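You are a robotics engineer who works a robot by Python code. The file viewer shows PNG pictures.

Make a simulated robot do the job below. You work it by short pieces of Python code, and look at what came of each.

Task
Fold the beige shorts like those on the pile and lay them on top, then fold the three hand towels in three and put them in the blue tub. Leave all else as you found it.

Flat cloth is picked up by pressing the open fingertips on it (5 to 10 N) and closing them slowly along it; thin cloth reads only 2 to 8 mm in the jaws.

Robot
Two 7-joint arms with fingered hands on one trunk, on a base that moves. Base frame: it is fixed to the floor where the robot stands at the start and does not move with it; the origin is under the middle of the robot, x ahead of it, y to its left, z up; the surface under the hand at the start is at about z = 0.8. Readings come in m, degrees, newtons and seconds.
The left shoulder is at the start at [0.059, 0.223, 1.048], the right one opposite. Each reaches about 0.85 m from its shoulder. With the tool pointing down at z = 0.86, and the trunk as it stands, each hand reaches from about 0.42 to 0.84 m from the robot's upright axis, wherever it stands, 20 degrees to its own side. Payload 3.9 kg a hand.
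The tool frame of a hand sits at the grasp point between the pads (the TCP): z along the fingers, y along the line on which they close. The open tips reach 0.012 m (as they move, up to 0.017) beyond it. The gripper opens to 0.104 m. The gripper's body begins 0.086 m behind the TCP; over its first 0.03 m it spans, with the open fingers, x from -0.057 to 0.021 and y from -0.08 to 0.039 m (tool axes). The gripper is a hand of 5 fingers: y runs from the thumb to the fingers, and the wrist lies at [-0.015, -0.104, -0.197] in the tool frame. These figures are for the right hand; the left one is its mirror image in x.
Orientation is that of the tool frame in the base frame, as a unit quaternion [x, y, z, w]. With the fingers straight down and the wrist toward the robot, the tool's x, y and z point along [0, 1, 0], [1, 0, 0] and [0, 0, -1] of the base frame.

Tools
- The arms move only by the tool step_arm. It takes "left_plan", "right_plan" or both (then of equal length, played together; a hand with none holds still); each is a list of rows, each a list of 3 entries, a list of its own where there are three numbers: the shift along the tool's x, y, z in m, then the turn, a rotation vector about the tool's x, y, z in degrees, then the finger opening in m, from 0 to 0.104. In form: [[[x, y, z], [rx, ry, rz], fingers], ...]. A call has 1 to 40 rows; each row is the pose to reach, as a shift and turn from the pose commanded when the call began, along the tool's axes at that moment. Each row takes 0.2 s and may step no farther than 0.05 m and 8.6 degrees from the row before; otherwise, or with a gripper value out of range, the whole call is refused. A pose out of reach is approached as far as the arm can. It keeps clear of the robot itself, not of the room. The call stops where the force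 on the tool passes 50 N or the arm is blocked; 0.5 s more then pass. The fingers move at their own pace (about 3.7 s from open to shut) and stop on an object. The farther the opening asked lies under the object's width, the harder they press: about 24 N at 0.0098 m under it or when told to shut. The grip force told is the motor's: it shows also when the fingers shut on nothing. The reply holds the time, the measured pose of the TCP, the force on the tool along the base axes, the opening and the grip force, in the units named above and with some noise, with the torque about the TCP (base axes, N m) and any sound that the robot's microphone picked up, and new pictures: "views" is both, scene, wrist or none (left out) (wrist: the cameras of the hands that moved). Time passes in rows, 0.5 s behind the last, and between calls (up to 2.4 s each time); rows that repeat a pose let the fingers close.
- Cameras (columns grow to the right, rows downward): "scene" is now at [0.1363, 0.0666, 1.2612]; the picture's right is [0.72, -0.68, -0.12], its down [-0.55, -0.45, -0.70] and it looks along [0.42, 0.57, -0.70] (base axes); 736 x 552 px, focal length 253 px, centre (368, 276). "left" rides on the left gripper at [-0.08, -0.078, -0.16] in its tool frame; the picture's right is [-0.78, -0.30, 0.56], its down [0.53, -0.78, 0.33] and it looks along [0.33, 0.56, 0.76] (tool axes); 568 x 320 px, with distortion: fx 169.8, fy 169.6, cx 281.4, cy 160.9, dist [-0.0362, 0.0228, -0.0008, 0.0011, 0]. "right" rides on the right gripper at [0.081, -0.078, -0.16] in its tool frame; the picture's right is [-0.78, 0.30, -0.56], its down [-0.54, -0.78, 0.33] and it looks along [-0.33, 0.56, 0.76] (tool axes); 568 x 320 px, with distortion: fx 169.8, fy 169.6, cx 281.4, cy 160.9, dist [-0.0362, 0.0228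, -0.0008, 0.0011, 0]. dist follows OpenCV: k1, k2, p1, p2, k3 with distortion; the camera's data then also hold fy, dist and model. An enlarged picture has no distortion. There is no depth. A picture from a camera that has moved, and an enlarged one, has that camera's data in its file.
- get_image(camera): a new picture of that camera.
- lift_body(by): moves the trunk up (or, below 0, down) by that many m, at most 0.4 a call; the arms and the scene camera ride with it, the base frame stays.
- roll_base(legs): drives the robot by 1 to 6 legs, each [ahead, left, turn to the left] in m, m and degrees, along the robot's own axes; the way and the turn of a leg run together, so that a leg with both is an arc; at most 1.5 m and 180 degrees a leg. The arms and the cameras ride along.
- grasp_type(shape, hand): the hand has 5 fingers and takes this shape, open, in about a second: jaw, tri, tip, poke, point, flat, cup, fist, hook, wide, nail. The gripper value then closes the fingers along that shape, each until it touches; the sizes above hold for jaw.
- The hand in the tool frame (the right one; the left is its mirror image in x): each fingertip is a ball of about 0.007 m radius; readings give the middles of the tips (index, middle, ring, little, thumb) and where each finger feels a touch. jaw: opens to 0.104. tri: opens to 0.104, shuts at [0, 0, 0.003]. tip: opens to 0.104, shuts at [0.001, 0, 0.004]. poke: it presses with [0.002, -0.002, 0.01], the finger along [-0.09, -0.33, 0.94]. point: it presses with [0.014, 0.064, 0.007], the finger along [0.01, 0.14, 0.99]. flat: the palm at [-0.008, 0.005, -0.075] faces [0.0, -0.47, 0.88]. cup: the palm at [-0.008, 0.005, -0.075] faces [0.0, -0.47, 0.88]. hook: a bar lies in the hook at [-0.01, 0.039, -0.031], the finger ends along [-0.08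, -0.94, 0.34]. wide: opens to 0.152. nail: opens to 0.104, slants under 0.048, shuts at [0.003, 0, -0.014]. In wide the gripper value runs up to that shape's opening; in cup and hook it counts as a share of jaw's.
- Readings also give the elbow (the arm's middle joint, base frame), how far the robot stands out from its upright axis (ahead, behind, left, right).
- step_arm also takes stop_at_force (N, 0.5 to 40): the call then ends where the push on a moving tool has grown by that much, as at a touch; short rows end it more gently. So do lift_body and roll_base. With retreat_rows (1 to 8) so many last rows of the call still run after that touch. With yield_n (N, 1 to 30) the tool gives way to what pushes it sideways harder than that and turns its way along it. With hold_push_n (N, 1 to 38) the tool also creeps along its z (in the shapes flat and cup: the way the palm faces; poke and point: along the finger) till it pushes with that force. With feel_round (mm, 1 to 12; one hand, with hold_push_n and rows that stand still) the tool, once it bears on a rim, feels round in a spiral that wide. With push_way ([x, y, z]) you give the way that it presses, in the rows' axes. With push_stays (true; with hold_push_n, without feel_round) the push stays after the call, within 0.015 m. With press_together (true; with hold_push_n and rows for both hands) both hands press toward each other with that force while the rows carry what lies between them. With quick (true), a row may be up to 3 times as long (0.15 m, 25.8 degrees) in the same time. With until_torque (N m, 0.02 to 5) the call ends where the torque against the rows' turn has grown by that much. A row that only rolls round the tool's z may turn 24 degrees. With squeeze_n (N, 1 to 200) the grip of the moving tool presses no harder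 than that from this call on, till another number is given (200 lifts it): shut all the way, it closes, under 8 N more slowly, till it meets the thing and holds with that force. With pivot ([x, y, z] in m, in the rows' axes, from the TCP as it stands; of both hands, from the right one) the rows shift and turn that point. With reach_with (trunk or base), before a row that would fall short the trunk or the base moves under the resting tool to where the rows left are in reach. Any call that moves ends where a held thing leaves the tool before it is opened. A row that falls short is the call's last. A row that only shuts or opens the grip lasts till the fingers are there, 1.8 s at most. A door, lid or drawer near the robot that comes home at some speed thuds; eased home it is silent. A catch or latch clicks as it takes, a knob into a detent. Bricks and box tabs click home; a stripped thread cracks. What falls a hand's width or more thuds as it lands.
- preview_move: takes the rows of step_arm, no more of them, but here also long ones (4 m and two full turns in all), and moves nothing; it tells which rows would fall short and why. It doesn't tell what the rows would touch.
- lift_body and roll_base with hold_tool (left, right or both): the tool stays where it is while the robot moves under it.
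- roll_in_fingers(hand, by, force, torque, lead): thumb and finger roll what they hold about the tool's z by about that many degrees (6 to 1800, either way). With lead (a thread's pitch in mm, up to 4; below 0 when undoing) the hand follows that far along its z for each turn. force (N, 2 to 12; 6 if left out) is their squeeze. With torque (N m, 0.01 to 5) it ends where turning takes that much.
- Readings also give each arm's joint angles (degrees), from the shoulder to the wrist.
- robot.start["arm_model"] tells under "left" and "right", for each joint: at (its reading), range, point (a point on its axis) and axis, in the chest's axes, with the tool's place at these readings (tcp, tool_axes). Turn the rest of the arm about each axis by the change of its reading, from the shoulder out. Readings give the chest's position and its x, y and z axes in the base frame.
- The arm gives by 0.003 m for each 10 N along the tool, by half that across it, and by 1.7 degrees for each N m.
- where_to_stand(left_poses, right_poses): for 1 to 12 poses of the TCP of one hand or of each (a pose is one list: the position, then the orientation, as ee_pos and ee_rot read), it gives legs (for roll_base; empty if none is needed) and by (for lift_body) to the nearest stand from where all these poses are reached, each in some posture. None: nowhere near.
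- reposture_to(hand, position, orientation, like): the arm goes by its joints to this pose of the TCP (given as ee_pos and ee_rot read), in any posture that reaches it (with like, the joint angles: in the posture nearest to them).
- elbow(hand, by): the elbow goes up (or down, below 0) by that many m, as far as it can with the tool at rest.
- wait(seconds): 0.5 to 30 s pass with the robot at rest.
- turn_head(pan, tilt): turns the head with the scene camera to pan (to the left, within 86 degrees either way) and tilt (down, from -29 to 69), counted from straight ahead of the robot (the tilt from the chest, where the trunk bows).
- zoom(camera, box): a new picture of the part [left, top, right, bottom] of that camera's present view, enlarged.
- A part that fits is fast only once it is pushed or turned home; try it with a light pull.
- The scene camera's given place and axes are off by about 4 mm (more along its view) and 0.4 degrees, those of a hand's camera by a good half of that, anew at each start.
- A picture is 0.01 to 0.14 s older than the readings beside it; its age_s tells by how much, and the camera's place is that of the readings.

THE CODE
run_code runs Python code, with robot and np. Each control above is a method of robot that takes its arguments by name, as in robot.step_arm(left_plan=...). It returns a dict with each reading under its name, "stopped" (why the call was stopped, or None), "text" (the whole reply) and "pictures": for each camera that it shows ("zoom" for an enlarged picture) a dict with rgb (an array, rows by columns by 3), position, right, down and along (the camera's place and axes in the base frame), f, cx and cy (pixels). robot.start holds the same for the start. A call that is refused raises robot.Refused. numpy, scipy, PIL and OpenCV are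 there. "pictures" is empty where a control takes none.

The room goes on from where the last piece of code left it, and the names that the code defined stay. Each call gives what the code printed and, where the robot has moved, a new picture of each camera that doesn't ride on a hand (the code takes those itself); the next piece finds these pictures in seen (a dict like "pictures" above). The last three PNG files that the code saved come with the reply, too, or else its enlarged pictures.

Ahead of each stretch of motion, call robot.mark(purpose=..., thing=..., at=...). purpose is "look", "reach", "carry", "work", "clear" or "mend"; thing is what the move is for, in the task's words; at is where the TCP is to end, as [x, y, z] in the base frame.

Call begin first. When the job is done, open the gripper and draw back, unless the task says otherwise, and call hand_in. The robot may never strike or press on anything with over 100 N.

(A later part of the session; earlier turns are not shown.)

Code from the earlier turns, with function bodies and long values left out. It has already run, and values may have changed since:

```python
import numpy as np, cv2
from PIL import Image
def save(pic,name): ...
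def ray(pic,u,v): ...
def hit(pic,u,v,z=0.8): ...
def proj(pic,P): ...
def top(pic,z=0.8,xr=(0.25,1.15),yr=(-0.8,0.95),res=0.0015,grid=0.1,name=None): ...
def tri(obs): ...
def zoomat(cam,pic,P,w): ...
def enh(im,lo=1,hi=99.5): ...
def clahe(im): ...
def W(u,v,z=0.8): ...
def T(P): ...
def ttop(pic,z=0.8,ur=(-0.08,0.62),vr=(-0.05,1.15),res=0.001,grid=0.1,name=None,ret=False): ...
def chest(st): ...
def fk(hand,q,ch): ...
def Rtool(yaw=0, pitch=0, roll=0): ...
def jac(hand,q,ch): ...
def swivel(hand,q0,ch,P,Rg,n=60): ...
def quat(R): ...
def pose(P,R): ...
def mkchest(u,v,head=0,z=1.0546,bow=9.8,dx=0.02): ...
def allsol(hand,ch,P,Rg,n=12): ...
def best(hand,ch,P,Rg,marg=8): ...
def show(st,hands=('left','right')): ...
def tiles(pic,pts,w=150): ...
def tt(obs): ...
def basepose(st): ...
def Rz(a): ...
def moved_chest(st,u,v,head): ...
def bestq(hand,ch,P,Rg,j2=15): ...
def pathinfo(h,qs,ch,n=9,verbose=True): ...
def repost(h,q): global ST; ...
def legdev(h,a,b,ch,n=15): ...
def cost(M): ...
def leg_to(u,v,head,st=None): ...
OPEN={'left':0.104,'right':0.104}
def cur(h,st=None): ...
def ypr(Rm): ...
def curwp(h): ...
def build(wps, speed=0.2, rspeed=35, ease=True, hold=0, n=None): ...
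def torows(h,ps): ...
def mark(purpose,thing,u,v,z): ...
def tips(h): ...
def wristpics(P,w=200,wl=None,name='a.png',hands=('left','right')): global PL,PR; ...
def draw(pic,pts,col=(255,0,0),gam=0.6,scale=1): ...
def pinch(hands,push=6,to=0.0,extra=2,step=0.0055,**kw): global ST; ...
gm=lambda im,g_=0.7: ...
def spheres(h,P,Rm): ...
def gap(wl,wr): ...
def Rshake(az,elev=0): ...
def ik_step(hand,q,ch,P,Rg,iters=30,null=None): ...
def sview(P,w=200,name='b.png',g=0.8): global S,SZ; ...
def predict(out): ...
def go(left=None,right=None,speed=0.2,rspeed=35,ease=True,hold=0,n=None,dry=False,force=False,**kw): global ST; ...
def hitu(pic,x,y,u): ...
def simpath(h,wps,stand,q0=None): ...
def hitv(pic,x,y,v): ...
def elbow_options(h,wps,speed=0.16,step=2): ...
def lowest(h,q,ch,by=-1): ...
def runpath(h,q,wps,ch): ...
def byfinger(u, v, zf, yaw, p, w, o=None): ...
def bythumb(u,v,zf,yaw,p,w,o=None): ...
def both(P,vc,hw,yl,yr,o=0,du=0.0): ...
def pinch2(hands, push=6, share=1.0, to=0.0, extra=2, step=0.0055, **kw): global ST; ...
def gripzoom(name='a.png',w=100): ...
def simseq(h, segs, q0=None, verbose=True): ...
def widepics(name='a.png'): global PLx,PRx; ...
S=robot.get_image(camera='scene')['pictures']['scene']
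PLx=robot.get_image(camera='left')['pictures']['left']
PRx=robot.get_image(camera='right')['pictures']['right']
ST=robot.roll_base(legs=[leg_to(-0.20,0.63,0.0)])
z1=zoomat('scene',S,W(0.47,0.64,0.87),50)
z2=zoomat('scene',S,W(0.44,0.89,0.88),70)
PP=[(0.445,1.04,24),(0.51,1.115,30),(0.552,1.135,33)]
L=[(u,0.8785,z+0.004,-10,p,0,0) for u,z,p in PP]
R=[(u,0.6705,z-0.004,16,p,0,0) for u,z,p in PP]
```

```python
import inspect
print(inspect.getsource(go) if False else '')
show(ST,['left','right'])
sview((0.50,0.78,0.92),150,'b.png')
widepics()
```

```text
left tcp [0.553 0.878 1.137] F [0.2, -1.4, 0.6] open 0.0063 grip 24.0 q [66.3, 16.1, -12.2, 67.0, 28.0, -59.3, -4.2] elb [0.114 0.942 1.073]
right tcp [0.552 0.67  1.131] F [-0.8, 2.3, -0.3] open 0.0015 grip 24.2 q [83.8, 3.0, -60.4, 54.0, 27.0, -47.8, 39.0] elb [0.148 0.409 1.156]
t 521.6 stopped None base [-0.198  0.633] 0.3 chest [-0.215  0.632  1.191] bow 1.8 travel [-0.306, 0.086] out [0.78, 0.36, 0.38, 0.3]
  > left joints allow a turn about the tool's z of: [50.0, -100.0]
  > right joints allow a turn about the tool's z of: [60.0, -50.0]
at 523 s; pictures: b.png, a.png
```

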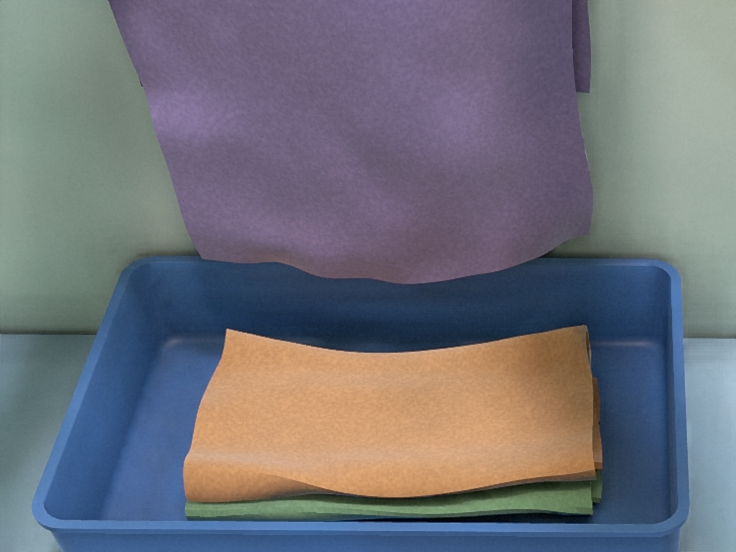

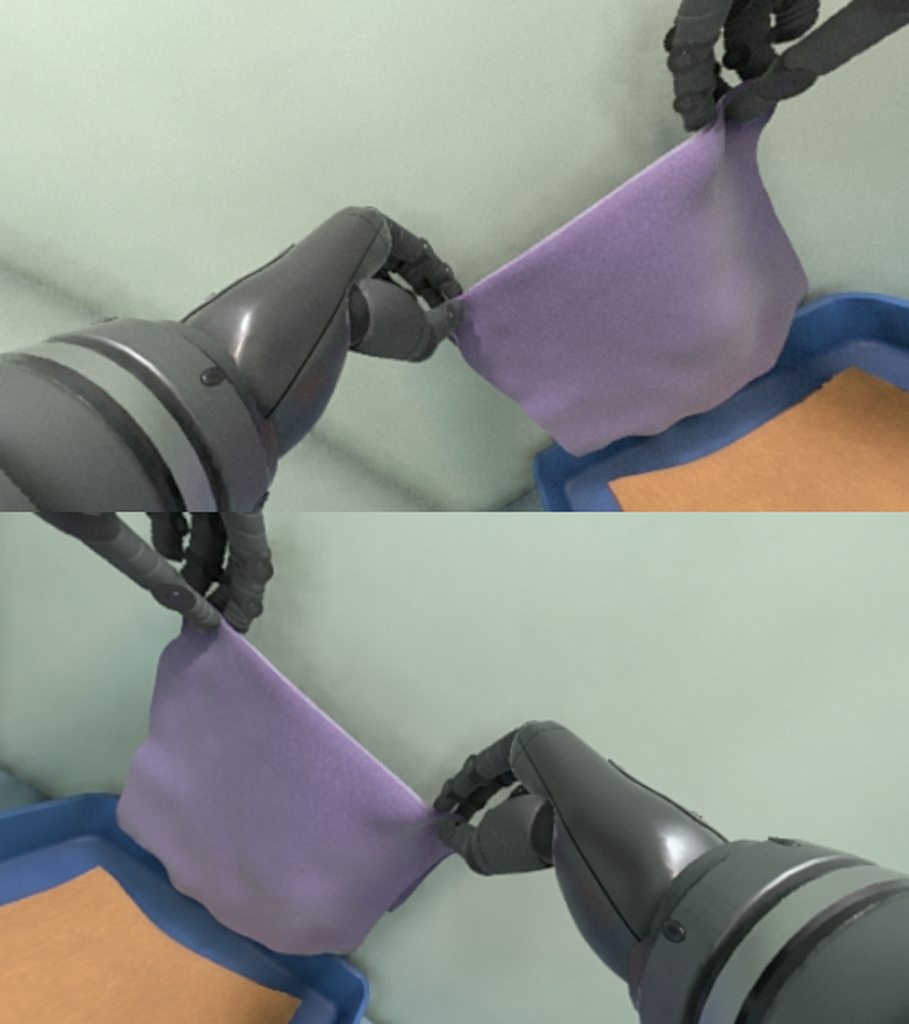

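```python
print('L corner',tt([(PLx,578/1.6,455/1.6),(PRx,118/1.6,(812-512)/1.6),(SZ,200,258)]))
print('R corner',tt([(PLx,806/1.6,290/1.6),(PRx,355/1.6,(950-512)/1.6),(SZ,592,232)]))
print('orange far L',tt([(PLx,609/1.6,482/1.6),(PRx,100/1.6,(866-512)/1.6),(SZ,227,328)]))
print('orange far R',tt([(PLx,854/1.6,367/1.6),(PRx,301/1.6,(998-512)/1.6),(SZ,586,325)]))
for z in (0.835,0.845): print(z,'orange far mid',hit(SZ,410,352,z))
for z in (0.865,0.875,0.885): print(z,'purple mid',hit(SZ,410,283,z))
```

```text
L corner (array([0.572, 0.908, 0.884]), [1.8, 4.9, 8.7])
R corner (array([0.587, 0.637, 0.902]), [4.9, 4.5, 22.9])
orange far L (array([0.563, 0.899, 0.827]), [0.5, 0.8, 1.0])
orange far R (array([0.559, 0.649, 0.836]), [0.3, 1.9, 5.0])
0.835 orange far mid [0.775 0.457 0.835]
0.845 orange far mid [0.764 0.452 0.845]
0.865 purple mid [0.808 0.464 0.865]
0.875 purple mid [0.796 0.459 0.875]
0.885 purple mid [0.784 0.453 0.885]
at 523 s; pictures: none, as the robot has not moved
```

```python
mark('carry','purple hand towel',0.475,0.775,1.02)
Lw=[(0.543,0.878,1.10,-10,31,0,0),(0.527,0.878,1.074,-10,29,0,0),(0.475,0.878,1.024,-10,24,0,0)]
Rw=[(0.540,0.671,1.088,16,31,0,0),(0.525,0.671,1.060,16,29,0,0),(0.475,0.671,1.012,16,24,0,0)]
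print(OPEN)
go(left=Lw,right=Rw,speed=0.07,dry=True)
```

```text
{'left': 0.0, 'right': 0.0}
 pred left 13 rows; q end [ 48.  20. -11.  86.  27. -67.   1.] elbow end [0.058 0.963 0.99 ] elb v [0.941 0.963] wrist v [0.923 0.926] err 0.0002
 pred right 13 rows; q end [ 71.   9. -64.  74.  22. -58.  48.] elbow end [0.133 0.372 1.084] elb v [0.372 0.409] wrist v [0.603 0.608] err 0.0001
dry True True
at 523 s; pictures: scene
```

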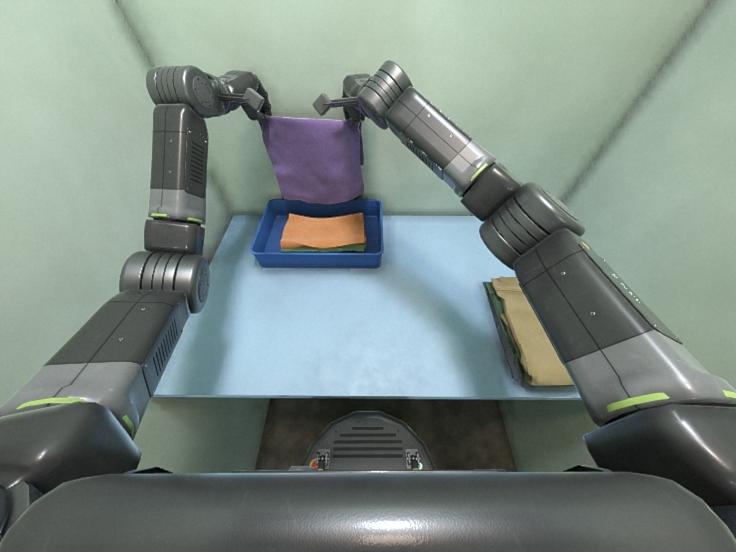

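```python
go(left=Lw,right=Rw,speed=0.07)
sview((0.50,0.78,0.90),130,'b.png')
widepics()
```

```text
pred left 13 rows; q end [ 48.  20. -11.  86.  27. -67.   1.] elbow end [0.058 0.963 0.99 ] elb v [0.941 0.963] wrist v [0.923 0.926] err 0.0002
 pred right 13 rows; q end [ 71.   9. -64.  74.  22. -58.  48.] elbow end [0.133 0.372 1.084] elb v [0.372 0.409] wrist v [0.603 0.608] err 0.0001
left tcp [0.476 0.878 1.025] F [0.4, -1.9, 0.6] open 0.0063 grip 24.2 q [47.8, 20.1, -11.5, 86.3, 26.6, -66.8, 1.5] elb [0.057 0.964 0.992]
right tcp [0.475 0.671 1.012] F [-0.6, 2.3, 0.0] open 0.0015 grip 24.4 q [70.8, 9.8, -63.8, 74.3, 21.3, -58.0, 47.4] elb [0.129 0.371 1.084]
t 526.0 stopped None base [-0.198  0.633] 0.3 chest [-0.216  0.632  1.192] bow 1.7 travel [-0.306, 0.086] out [0.71, 0.36, 0.4, 0.34]
  > left joints allow a turn about the tool's z of: [90.0, -140.0]
  > right joints allow a turn about the tool's z of: [80.0, -80.0]
at 527 s; pictures: scene, b.png, a.png
```

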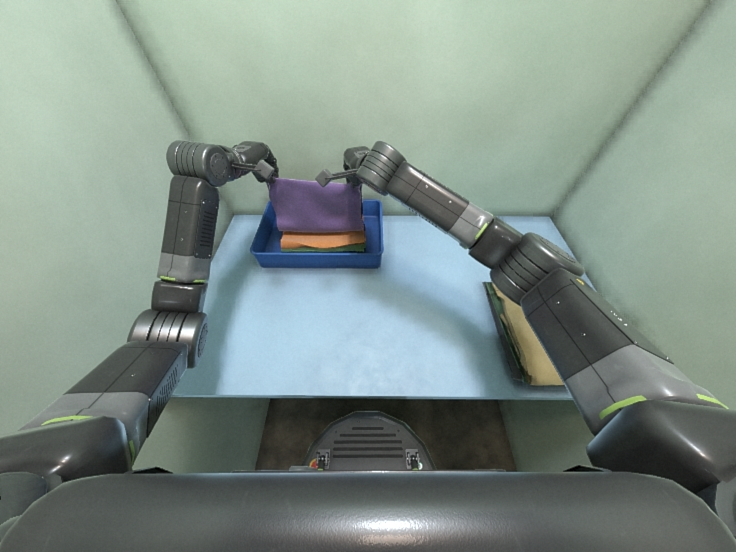

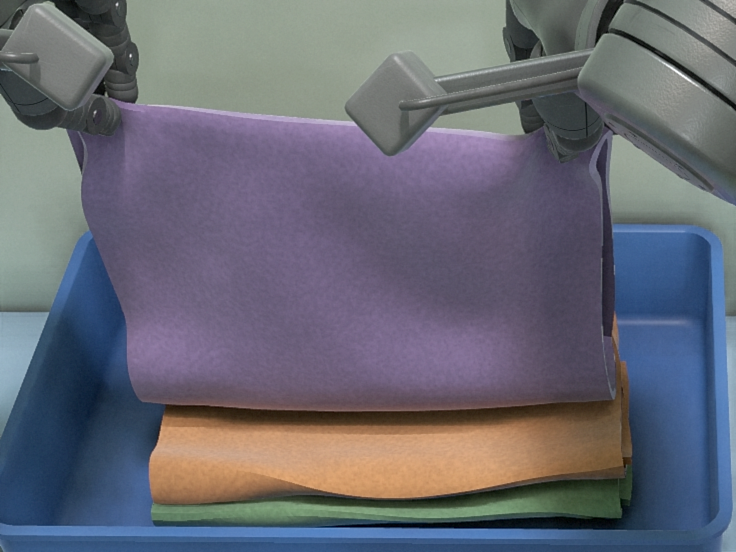

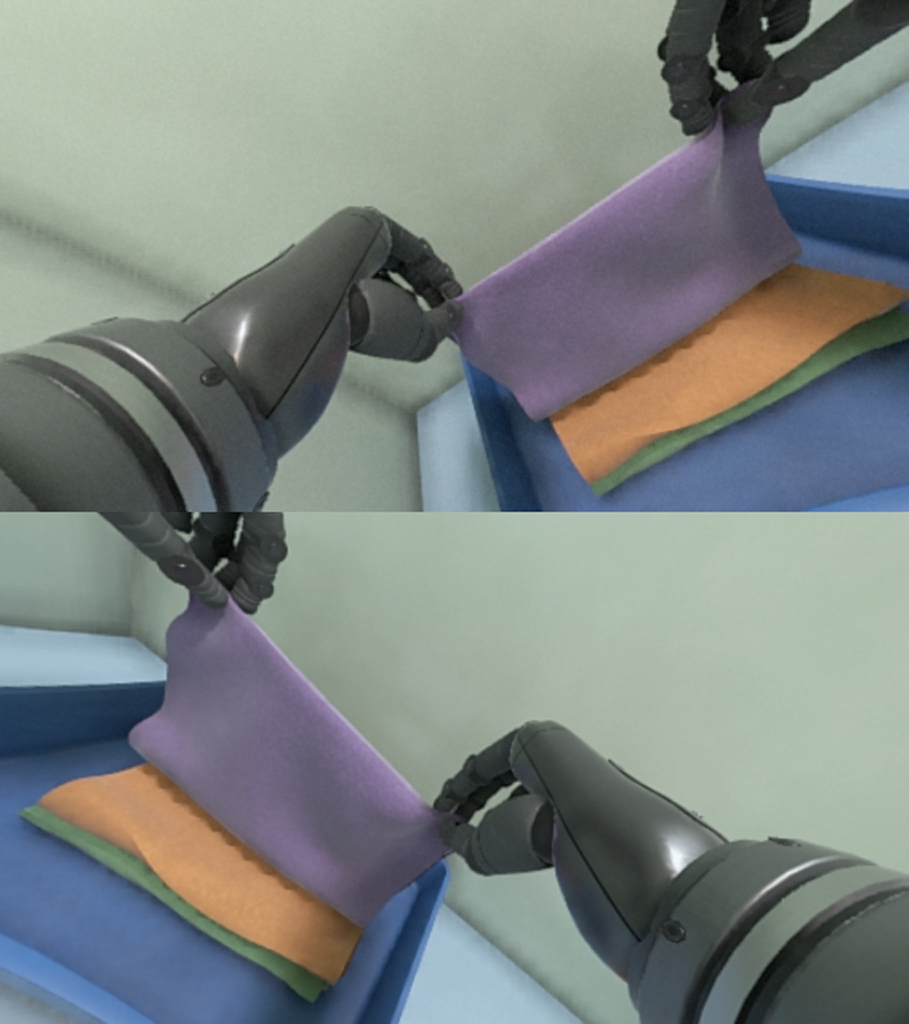

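```python
print('bend L',tt([(PLx,538/1.6,419/1.6),(PRx,131/1.6,(742-512)/1.6),(SZ,140,400)]))
print('bend R',tt([(PLx,800/1.6,255/1.6),(PRx,366/1.6,(927-512)/1.6),(SZ,613,398)]))
Z=zoomat('scene',S,W(0.50,0.645,0.87),50)
from PIL import Image
Image.fromarray(Z['rgb']).save('b.png')
```

```text
bend L (array([0.474, 0.916, 0.84 ]), [1.2, 3.4, 8.4])
bend R (array([0.472, 0.645, 0.846]), [1.7, 3.1, 12.9])
at 527 s; pictures: b.png
```

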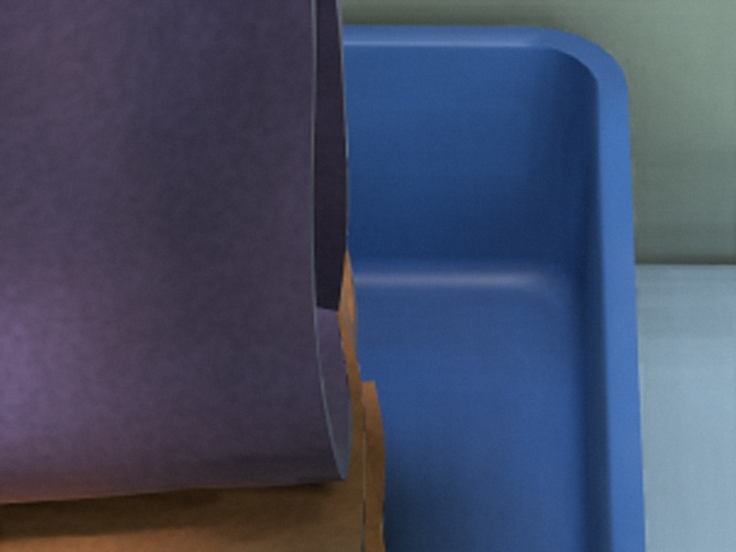

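```python
for p in [(337,310),(316,306),(347,250),(343,478)]:
    print(p,[np.round(T(hit(Z,p[0],p[1],z)),3) for z in (0.84,0.85,0.87)])
```

```text
(337, 310) [array([0.524, 0.652, 0.84 ]), array([0.512, 0.652, 0.85 ]), array([0.489, 0.651, 0.87 ])]
(316, 306) [array([0.525, 0.657, 0.84 ]), array([0.514, 0.657, 0.85 ]), array([0.491, 0.656, 0.87 ])]
(347, 250) [array([0.544, 0.651, 0.84 ]), array([0.532, 0.65 , 0.85 ]), array([0.508, 0.65 , 0.87 ])]
(343, 478) [array([0.471, 0.65 , 0.84 ]), array([0.46, 0.65, 0.85]), array([0.439, 0.649, 0.87 ])]
at 527 s; pictures: none, as the robot has not moved
```

```python
mark('carry','purple hand towel',0.42,0.775,0.967)
Lw=[(0.447,0.878,0.997,-10,21,0,0),(0.421,0.878,0.972,-10,19,0,0)]
Rw=[(0.447,0.671,0.985,16,21,0,0),(0.421,0.671,0.962,16,19,0,0)]
go(left=Lw,right=Rw,speed=0.07)
sview((0.47,0.78,0.88),130,'b.png')
widepics()
Z=zoomat('scene',S,W(0.46,0.645,0.87),50); Image.fromarray(Z['rgb']).save('c.png')
```

```text
pred left 7 rows; q end [ 38.  23. -10.  96.  27. -71.   4.] elbow end [0.016 0.976 0.957] elb v [0.964 0.976] wrist v [0.921 0.923] err 0.0002
 pred right 7 rows; q end [ 65.  12. -66.  84.  20. -65.  52.] elbow end [0.117 0.356 1.054] elb v [0.356 0.37 ] wrist v [0.608 0.612] err 0.0001
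left tcp [0.421 0.877 0.972] F [0.2, -1.6, 0.6] open 0.0063 grip 24.0 q [37.8, 22.4, -10.6, 96.4, 26.4, -71.3, 4.8] elb [0.015 0.976 0.957]
right tcp [0.421 0.671 0.962] F [-0.7, 2.2, 0.2] open 0.0015 grip 23.8 q [65.6, 12.8, -66.4, 84.3, 20.0, -65.0, 52.2] elb [0.116 0.354 1.057]
t 528.6 stopped None base [-0.198  0.633] 0.3 chest [-0.217  0.632  1.192] bow 1.7 travel [-0.306, 0.086] out [0.66, 0.36, 0.41, 0.35]
  > left joints allow a turn about the tool's z of: [130.0, -180.0]
  > right joints allow a turn about the tool's z of: [100.0, -110.0]
at 529 s; pictures: scene, b.png, a.png, c.png
```

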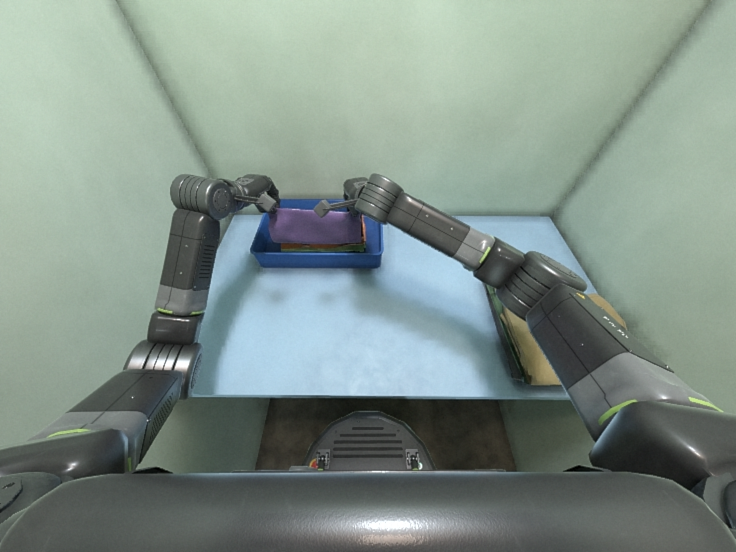

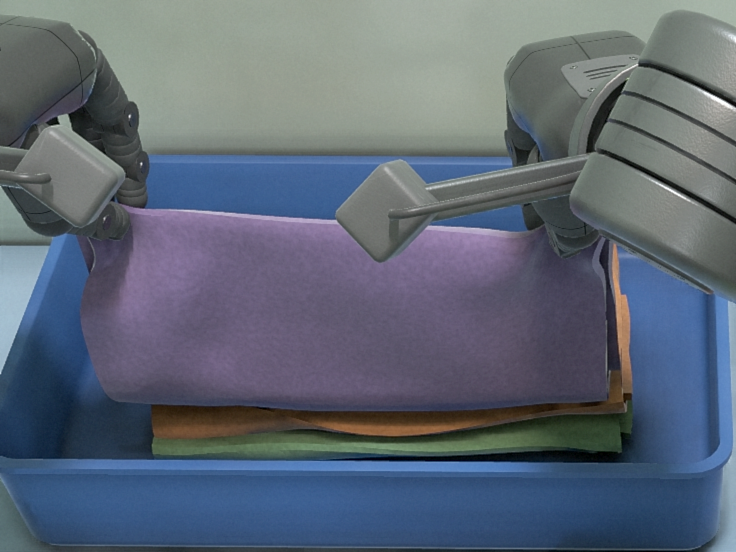

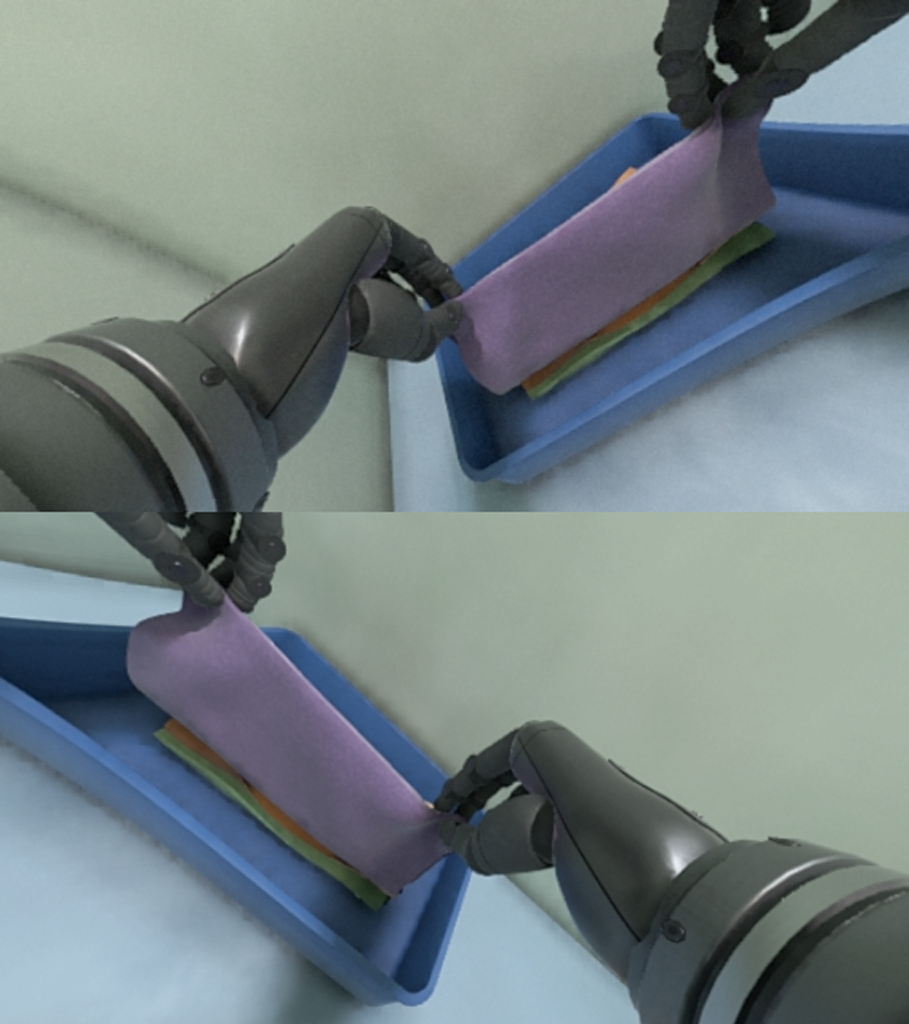

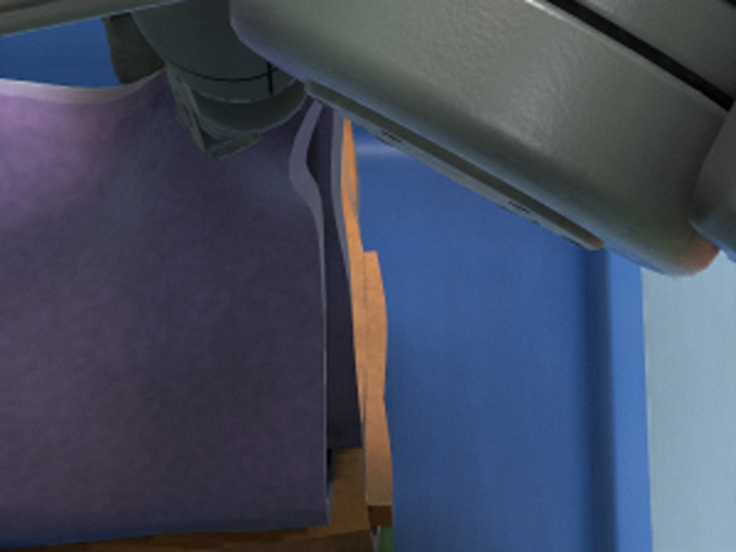

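```python
print('bend L',tt([(PLx,497/1.6,393/1.6),(PRx,130/1.6,(675-512)/1.6),(SZ,110,398)]))
print('bend R',tt([(PLx,774/1.6,203/1.6),(PRx,391/1.6,(894-512)/1.6),(SZ,607,400)]))
for p in [(360,447),(327,524),(345,120)]:
    print(p,[np.round(T(hit(Z,p[0],p[1],z)),3) for z in (0.835,0.845,0.855)])
for p in [(110,398),(360,410)]:
    print(p,[np.round(T(hit(SZ,p[0],p[1],z)),3) for z in (0.835,0.845,0.855)])
Z2=zoomat('left',PLx,W(0.54,0.66,0.84),70); Image.fromarray(Z2['rgb']).save('c.png')
print(T(hit(PLx,630/1.6,167/1.6,0.838)))
```

```text
bend L (array([0.409, 0.916, 0.86 ]), [3.0, 5.4, 18.8])
bend R (array([0.416, 0.65 , 0.852]), [3.7, 1.7, 13.0])
(360, 447) [array([0.446, 0.647, 0.835]), array([0.436, 0.647, 0.845]), array([0.426, 0.646, 0.855])]
(327, 524) [array([0.424, 0.653, 0.835]), array([0.414, 0.653, 0.845]), array([0.405, 0.653, 0.855])]
(345, 120) [array([0.55 , 0.652, 0.835]), array([0.538, 0.651, 0.845]), array([0.526, 0.651, 0.855])]
(110, 398) [array([0.424, 0.92 , 0.835]), array([0.414, 0.915, 0.845]), array([0.405, 0.91 , 0.855])]
(360, 410) [array([0.416, 0.785, 0.835]), array([0.406, 0.782, 0.845]), array([0.397, 0.779, 0.855])]
[0.57  0.644 0.838]
at 529 s; pictures: c.png
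```

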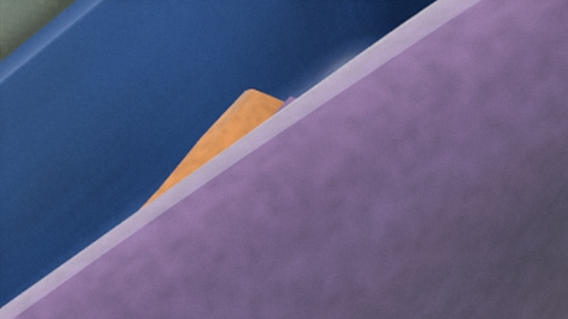

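```python
mark('work','purple hand towel',0.533,0.775,0.872)
Lw=[(0.447,0.878,0.967,-10,18,0,0),(0.486,0.878,0.946,-10,16,0,0),(0.518,0.878,0.909,-10,15,0,0),(0.535,0.878,0.873,-10,18,0,0)]
Rw=[(0.445,0.671,0.958,16,18,0,0),(0.482,0.671,0.939,16,16,0,0),(0.513,0.671,0.905,16,15,0,0),(0.531,0.671,0.873,16,18,0,0)]
go(left=Lw,right=Rw,speed=0.08)
sview((0.48,0.78,0.86),130,'b.png')
widepics()
```

```text
pred left 12 rows; q end [ 52.  14. -15.  51.  29. -44. -11.] elbow end [0.078 0.927 1.001] elb v [0.927 0.973] wrist v [0.919 0.921] err 0.0001
 pred right 12 rows; q end [ 69.  -5. -67.  32.  29. -33.  36.] elbow end [0.126 0.455 1.074] elb v [0.358 0.455] wrist v [0.612 0.615] err 0.0002
left tcp [0.535 0.878 0.873] F [-0.1, -1.2, 1.2] open 0.0063 grip 23.9 q [51.4, 14.0, -15.4, 52.3, 28.9, -45.1, -10.1] elb [0.076 0.929 0.999]
right tcp [0.532 0.671 0.873] F [-0.4, 1.7, 0.2] open 0.0015 grip 23.6 q [71.4, -3.7, -75.5, 33.2, 33.9, -31.9, 39.7] elb [0.129 0.449 1.083]
t 531.9 stopped None base [-0.198  0.633] 0.3 chest [-0.216  0.632  1.191] bow 1.8 travel [-0.306, 0.086] out [0.78, 0.36, 0.36, 0.28]
  > left joints allow a turn about the tool's z of: [30.0, -80.0]
  > right joints allow a turn about the tool's z of: [30.0, -10.0]
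at 532 s; pictures: scene, b.png, a.png
```

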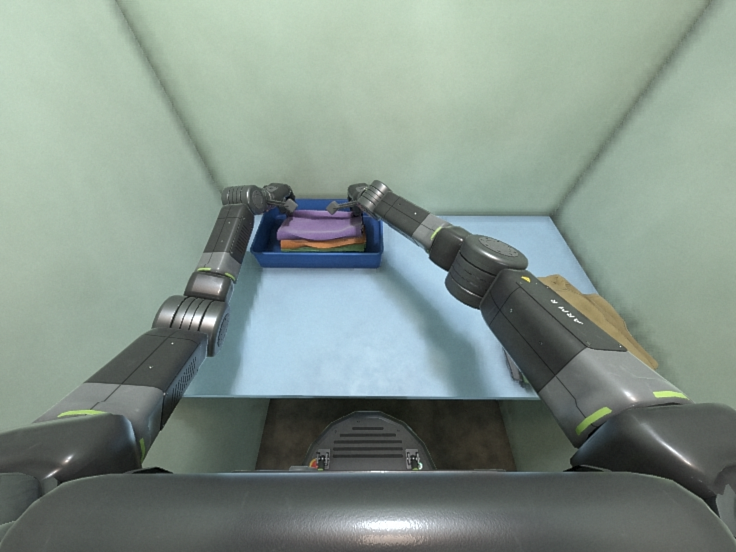

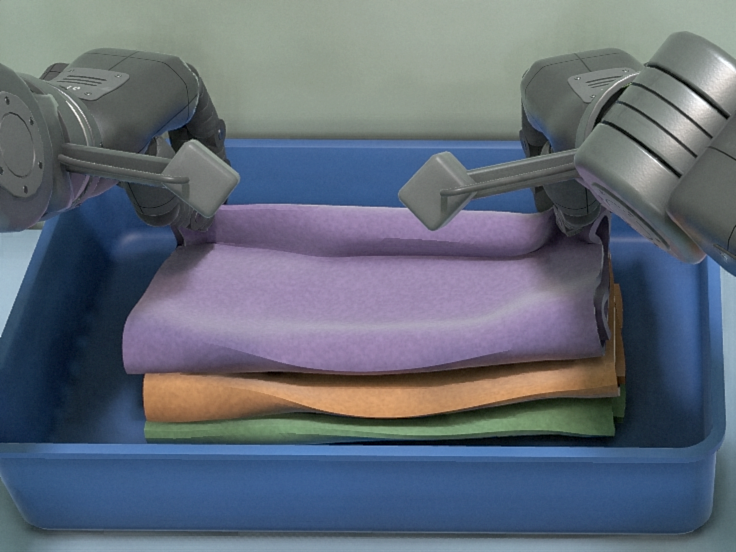

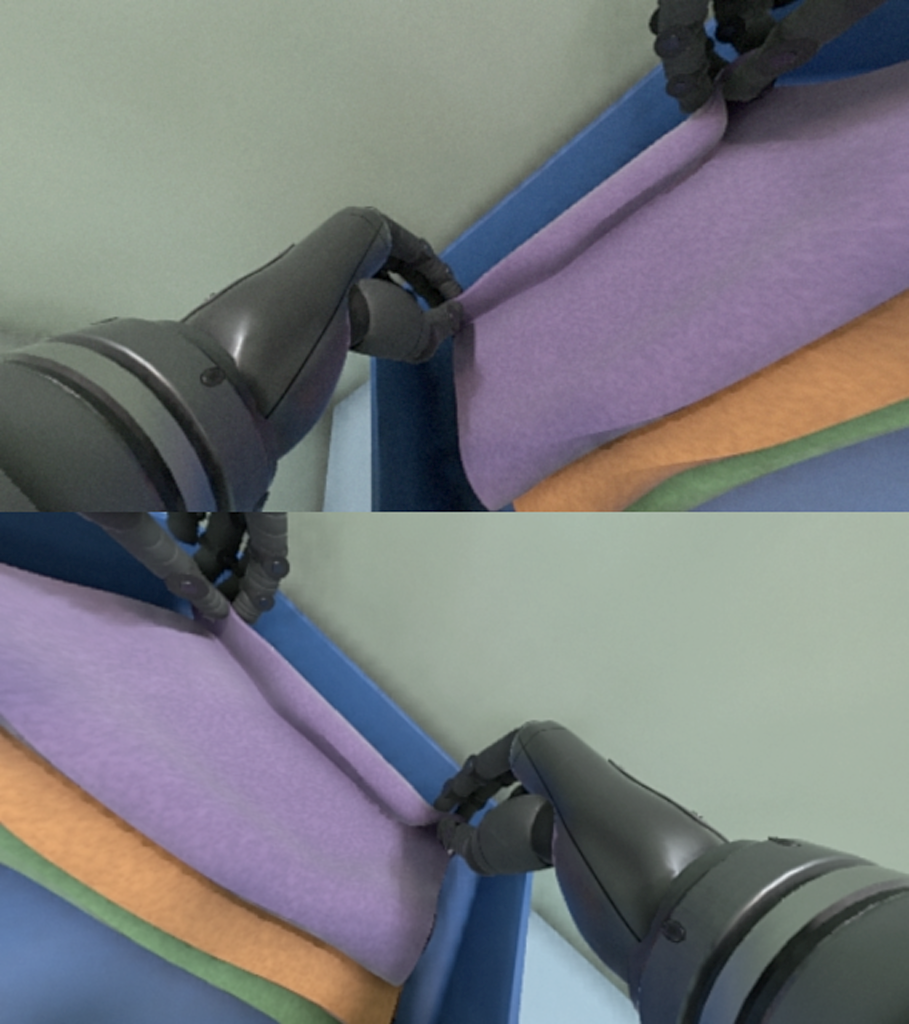

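```python
print('bend L',tt([(PLx,490/1.6,508/1.6),(SZ,124,370)]))
print('bend R',tt([(PRx,403/1.6,(985-512)/1.6),(SZ,602,357)]))
for p in [(124,372),(370,372),(602,358),(370,255),(370,207),(146,420),(612,395)]:
    print(p,[np.round(T(hit(SZ,p[0],p[1],z)),3) for z in (0.835,0.845,0.855,0.875)])
Z=zoomat('scene',S,W(0.48,0.655,0.86),46); Image.fromarray(Z['rgb']).save('c.png')
Z3=zoomat('scene',S,W(0.48,0.90,0.86),46); Image.fromarray(Z3['rgb']).save('d.png')
```

```text
bend L (array([0.436, 0.915, 0.834]), [5.4, 8.8])
bend R (array([0.441, 0.647, 0.846]), [9.9, 14.3])
(124, 372) [array([0.432, 0.91 , 0.835]), array([0.422, 0.905, 0.845]), array([0.412, 0.9  , 0.855]), array([0.392, 0.89 , 0.875])]
(370, 372) [array([0.432, 0.777, 0.835]), array([0.422, 0.775, 0.845]), array([0.413, 0.772, 0.855]), array([0.393, 0.767, 0.875])]
(602, 358) [array([0.443, 0.652, 0.835]), array([0.433, 0.652, 0.845]), array([0.423, 0.652, 0.855]), array([0.403, 0.651, 0.875])]
(370, 255) [array([0.526, 0.788, 0.835]), array([0.514, 0.785, 0.845]), array([0.503, 0.782, 0.855]), array([0.48 , 0.777, 0.875])]
(370, 207) [array([0.568, 0.793, 0.835]), array([0.556, 0.79 , 0.845]), array([0.544, 0.787, 0.855]), array([0.519, 0.781, 0.875])]
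(146, 420) [array([0.397, 0.891, 0.835]), array([0.388, 0.886, 0.845]), array([0.378, 0.881, 0.855]), array([0.36 , 0.872, 0.875])]
(612, 395) [array([0.416, 0.647, 0.835]), array([0.406, 0.646, 0.845]), array([0.397, 0.646, 0.855]), array([0.378, 0.645, 0.875])]
at 532 s; pictures: c.png, d.png
```

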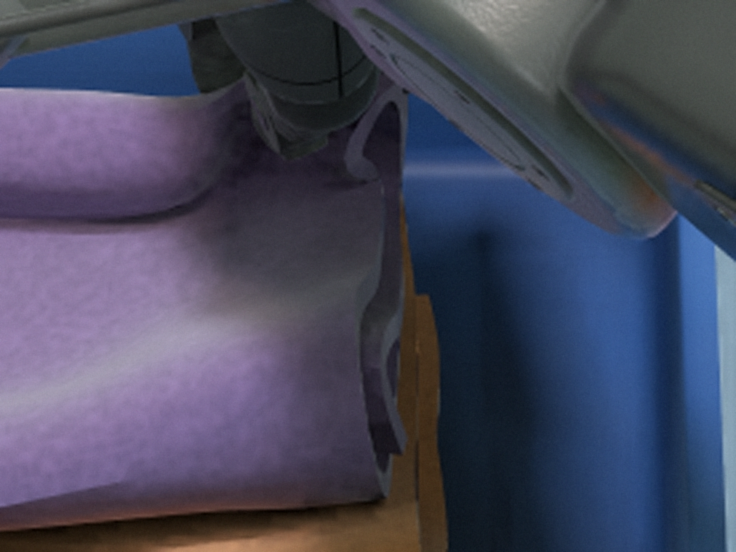

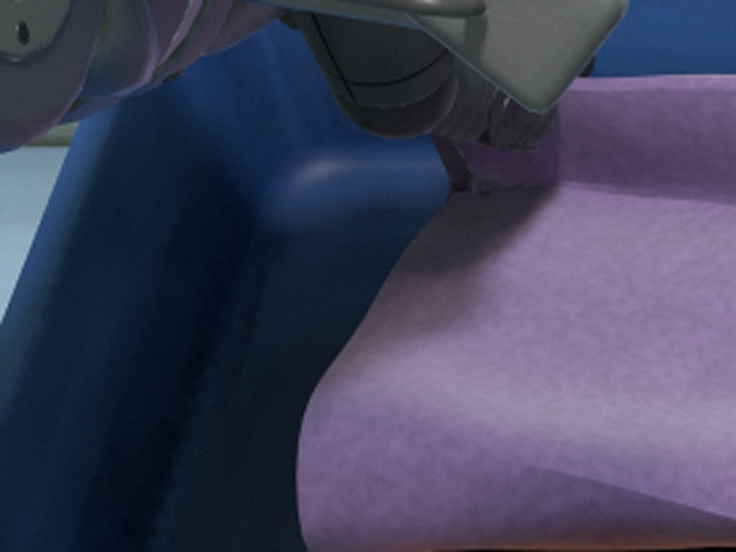

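```python
mark('work','purple hand towel',0.546,0.775,0.873)
Lw=[(0.549,0.878,0.873,-10,19,0,0)]
Rw=[(0.543,0.671,0.874,16,21,0,0)]
go(left=Lw,right=Rw,speed=0.04,dry=True)
```

```text
pred left 4 rows; q end [ 54.  13. -15.  46.  31. -41. -13.] elbow end [0.088 0.922 1.011] elb v [0.922 0.927] wrist v [0.921 0.921] err 0.0002
 pred right 4 rows; q end [ 71.  -6. -76.  28.  31. -27.  41.] elbow end [0.129 0.46  1.082] elb v [0.453 0.46 ] wrist v [0.61  0.611] err 0.0002
dry True True
at 532 s; pictures: scene
```

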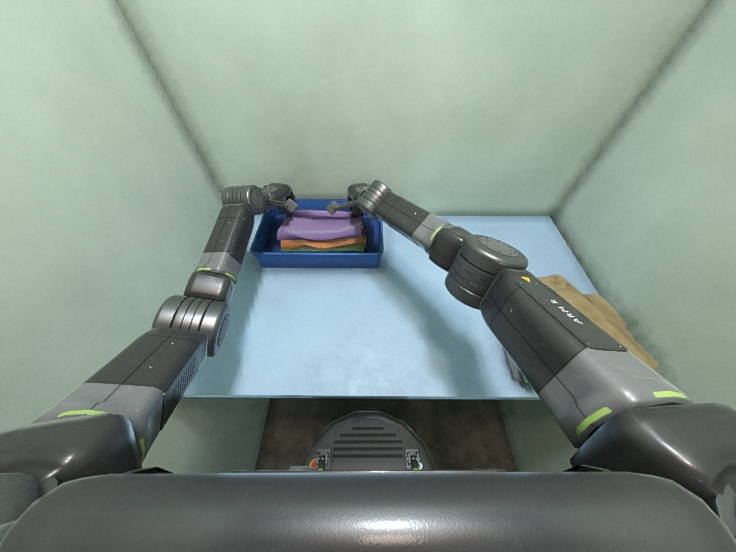

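```python
go(left=Lw,right=Rw,speed=0.04)
sview((0.48,0.78,0.86),130,'b.png')
widepics()
print(tips('left'),tips('right'))
```

```text
pred left 4 rows; q end [ 54.  13. -15.  46.  31. -41. -13.] elbow end [0.088 0.922 1.011] elb v [0.922 0.927] wrist v [0.921 0.921] err 0.0002
 pred right 4 rows; q end [ 71.  -6. -76.  28.  31. -27.  41.] elbow end [0.129 0.46  1.082] elb v [0.453 0.46 ] wrist v [0.61  0.611] err 0.0002
left tcp [0.549 0.878 0.873] F [-0.2, -0.9, 1.3] open 0.0063 grip 23.6 q [54.0, 12.9, -15.2, 46.5, 30.7, -41.5, -12.7] elb [0.085 0.923 1.01 ]
right tcp [0.543 0.671 0.875] F [-1.0, 1.8, -0.1] open 0.0015 grip 23.8 q [72.6, -5.0, -80.3, 29.4, 33.5, -27.4, 44.2] elb [0.13  0.457 1.088]
t 533.2 stopped None base [-0.198  0.633] 0.3 chest [-0.216  0.632  1.191] bow 1.8 travel [-0.306, 0.086] out [0.79, 0.36, 0.36, 0.28]
  > left joints allow a turn about the tool's z of: [30.0, -70.0]
  > right joints allow a turn about the tool's z of: [30.0, 0.0]
[[0.561 0.871 0.874]
 [0.564 0.887 0.874]
 [0.559 0.904 0.875]
 [0.56  0.919 0.887]
 [0.546 0.877 0.872]] [[0.553 0.682 0.875]
 [0.558 0.664 0.874]
 [0.554 0.645 0.875]
 [0.555 0.63  0.888]
 [0.541 0.669 0.873]]
at 533 s; pictures: scene, b.png, a.png
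```

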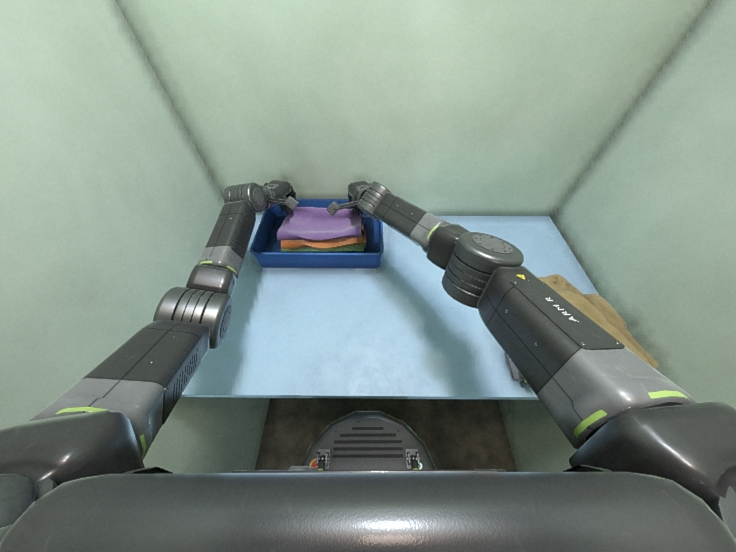

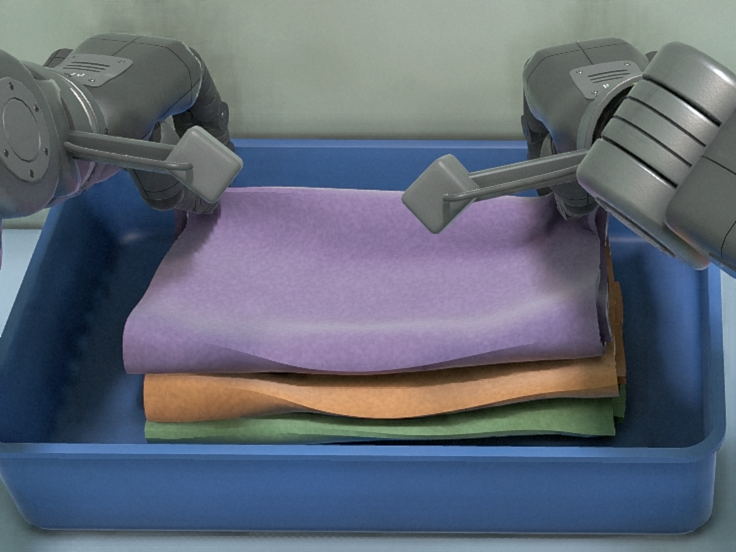

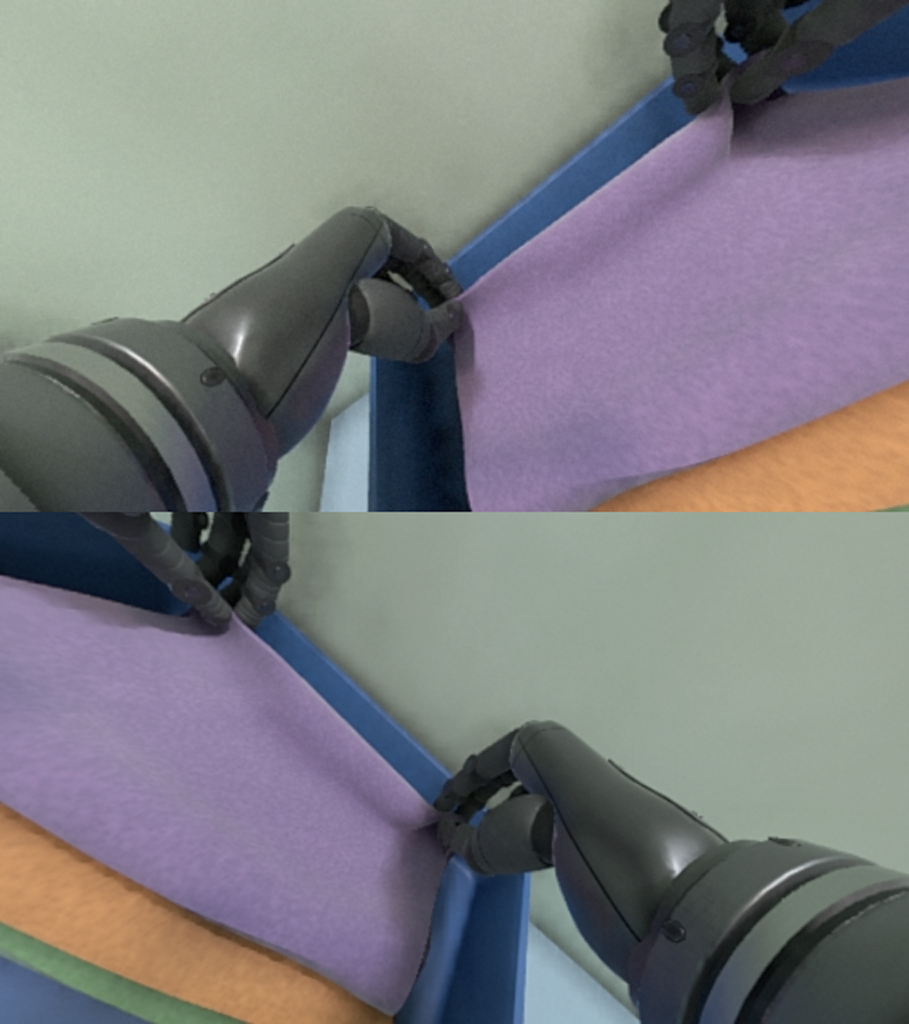

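```python
mark('clear','purple hand towel',0.546,0.775,0.88)
go(left=[(0.549,0.878,0.879,-10,19,0,0.04)],right=[(0.543,0.671,0.880,16,21,0,0.04)],n=7,ease=False)
sview((0.48,0.78,0.86),130,'b.png')
widepics()
```

```text
pred left 7 rows; q end [ 54.  13. -15.  47.  31. -42. -13.] elbow end [0.089 0.923 1.012] elb v [0.922 0.923] wrist v [0.921 0.922] err 0.0
 pred right 7 rows; q end [ 73.  -5. -80.  30.  34. -28.  44.] elbow end [0.133 0.455 1.089] elb v [0.455 0.459] wrist v [0.61  0.611] err 0.0001
left tcp [0.549 0.878 0.878] F [-0.2, 1.0, 1.2] open 0.0387 grip 0.0 q [54.2, 13.1, -15.2, 47.1, 30.5, -42.2, -12.3] elb [0.087 0.923 1.012]
right tcp [0.542 0.669 0.88 ] F [0.1, -0.4, -0.1] open 0.039 grip 0.1 q [72.6, -3.2, -80.0, 32.8, 32.7, -28.8, 45.4] elb [0.13  0.446 1.088]
t 535.8 stopped None base [-0.198  0.633] 0.3 chest [-0.216  0.632  1.191] bow 1.8 travel [-0.306, 0.086] out [0.8, 0.36, 0.36, 0.28]
  > left joints allow a turn about the tool's z of: [30.0, -70.0]
  > right joints allow a turn about the tool's z of: [30.0, 0.0]
at 536 s; pictures: scene, b.png, a.png
```

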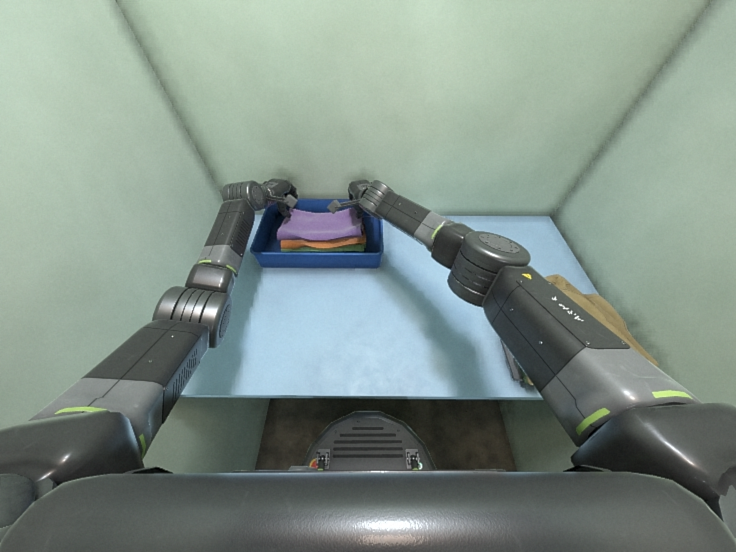

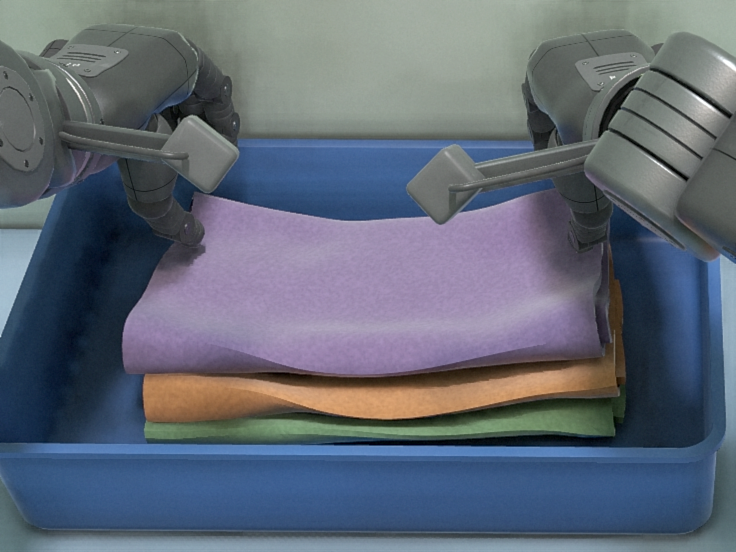

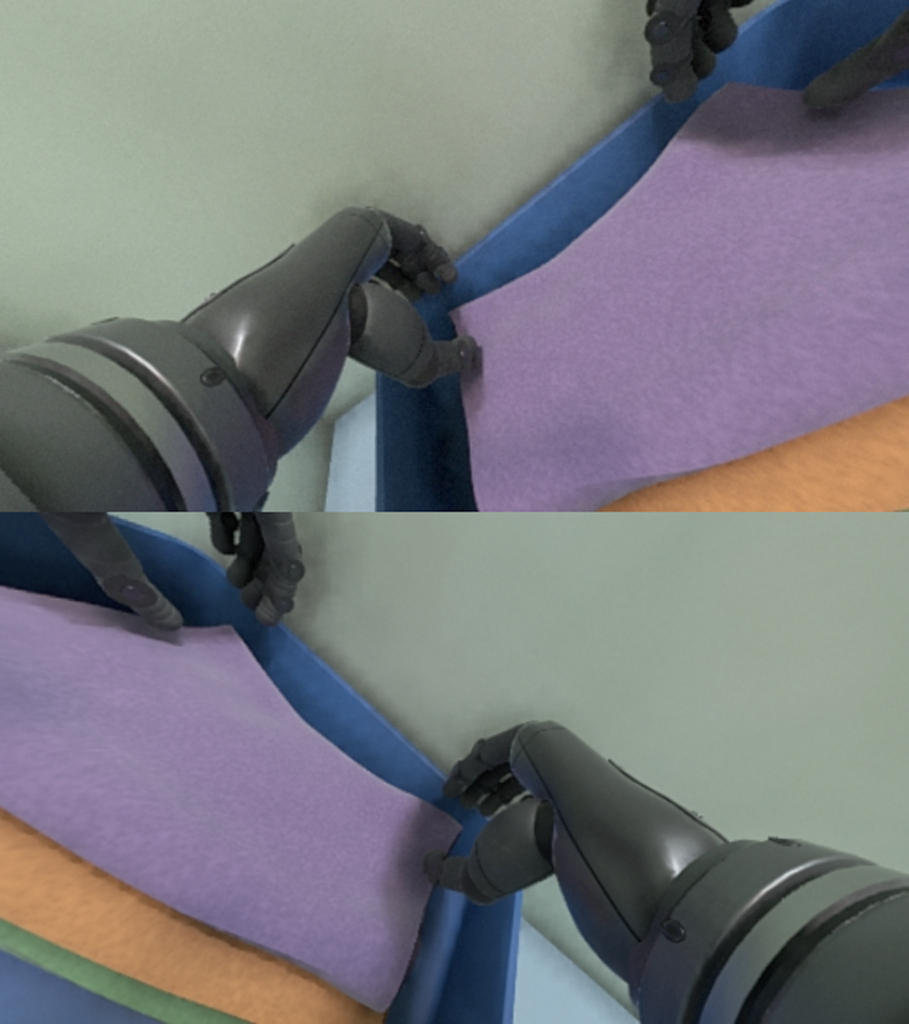

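```python
Lw=[(0.547,0.878,0.92,-10,19,0,0.05),(0.49,0.878,0.985,-10,21,0,0.07),(0.40,0.875,1.02,-10,26,0,0.09),(0.32,0.87,1.03,-10,32,0,0.104)]
Rw=[(0.540,0.669,0.92,16,21,0,0.05),(0.485,0.655,0.985,16,22,0,0.07),(0.40,0.62,1.02,16,26,0,0.09),(0.32,0.58,1.03,16,32,0,0.104)]
go(left=Lw,right=Rw,speed=0.12,dry=True)
```

```text
pred left 15 rows; q end [ 22.  27.  -2. 126.  26. -72.  11.] elbow end [-0.06   0.999  0.922] elb v [0.924 0.999] wrist v [0.918 0.922] err 0.0001
 pred right 15 rows; q end [ 71.  39. -76. 123.  12. -71.  72.] elbow end [0.078 0.219 1.099] elb v [0.219 0.443] wrist v [0.512 0.608] err 0.0001
dry True True
at 536 s; pictures: scene
```

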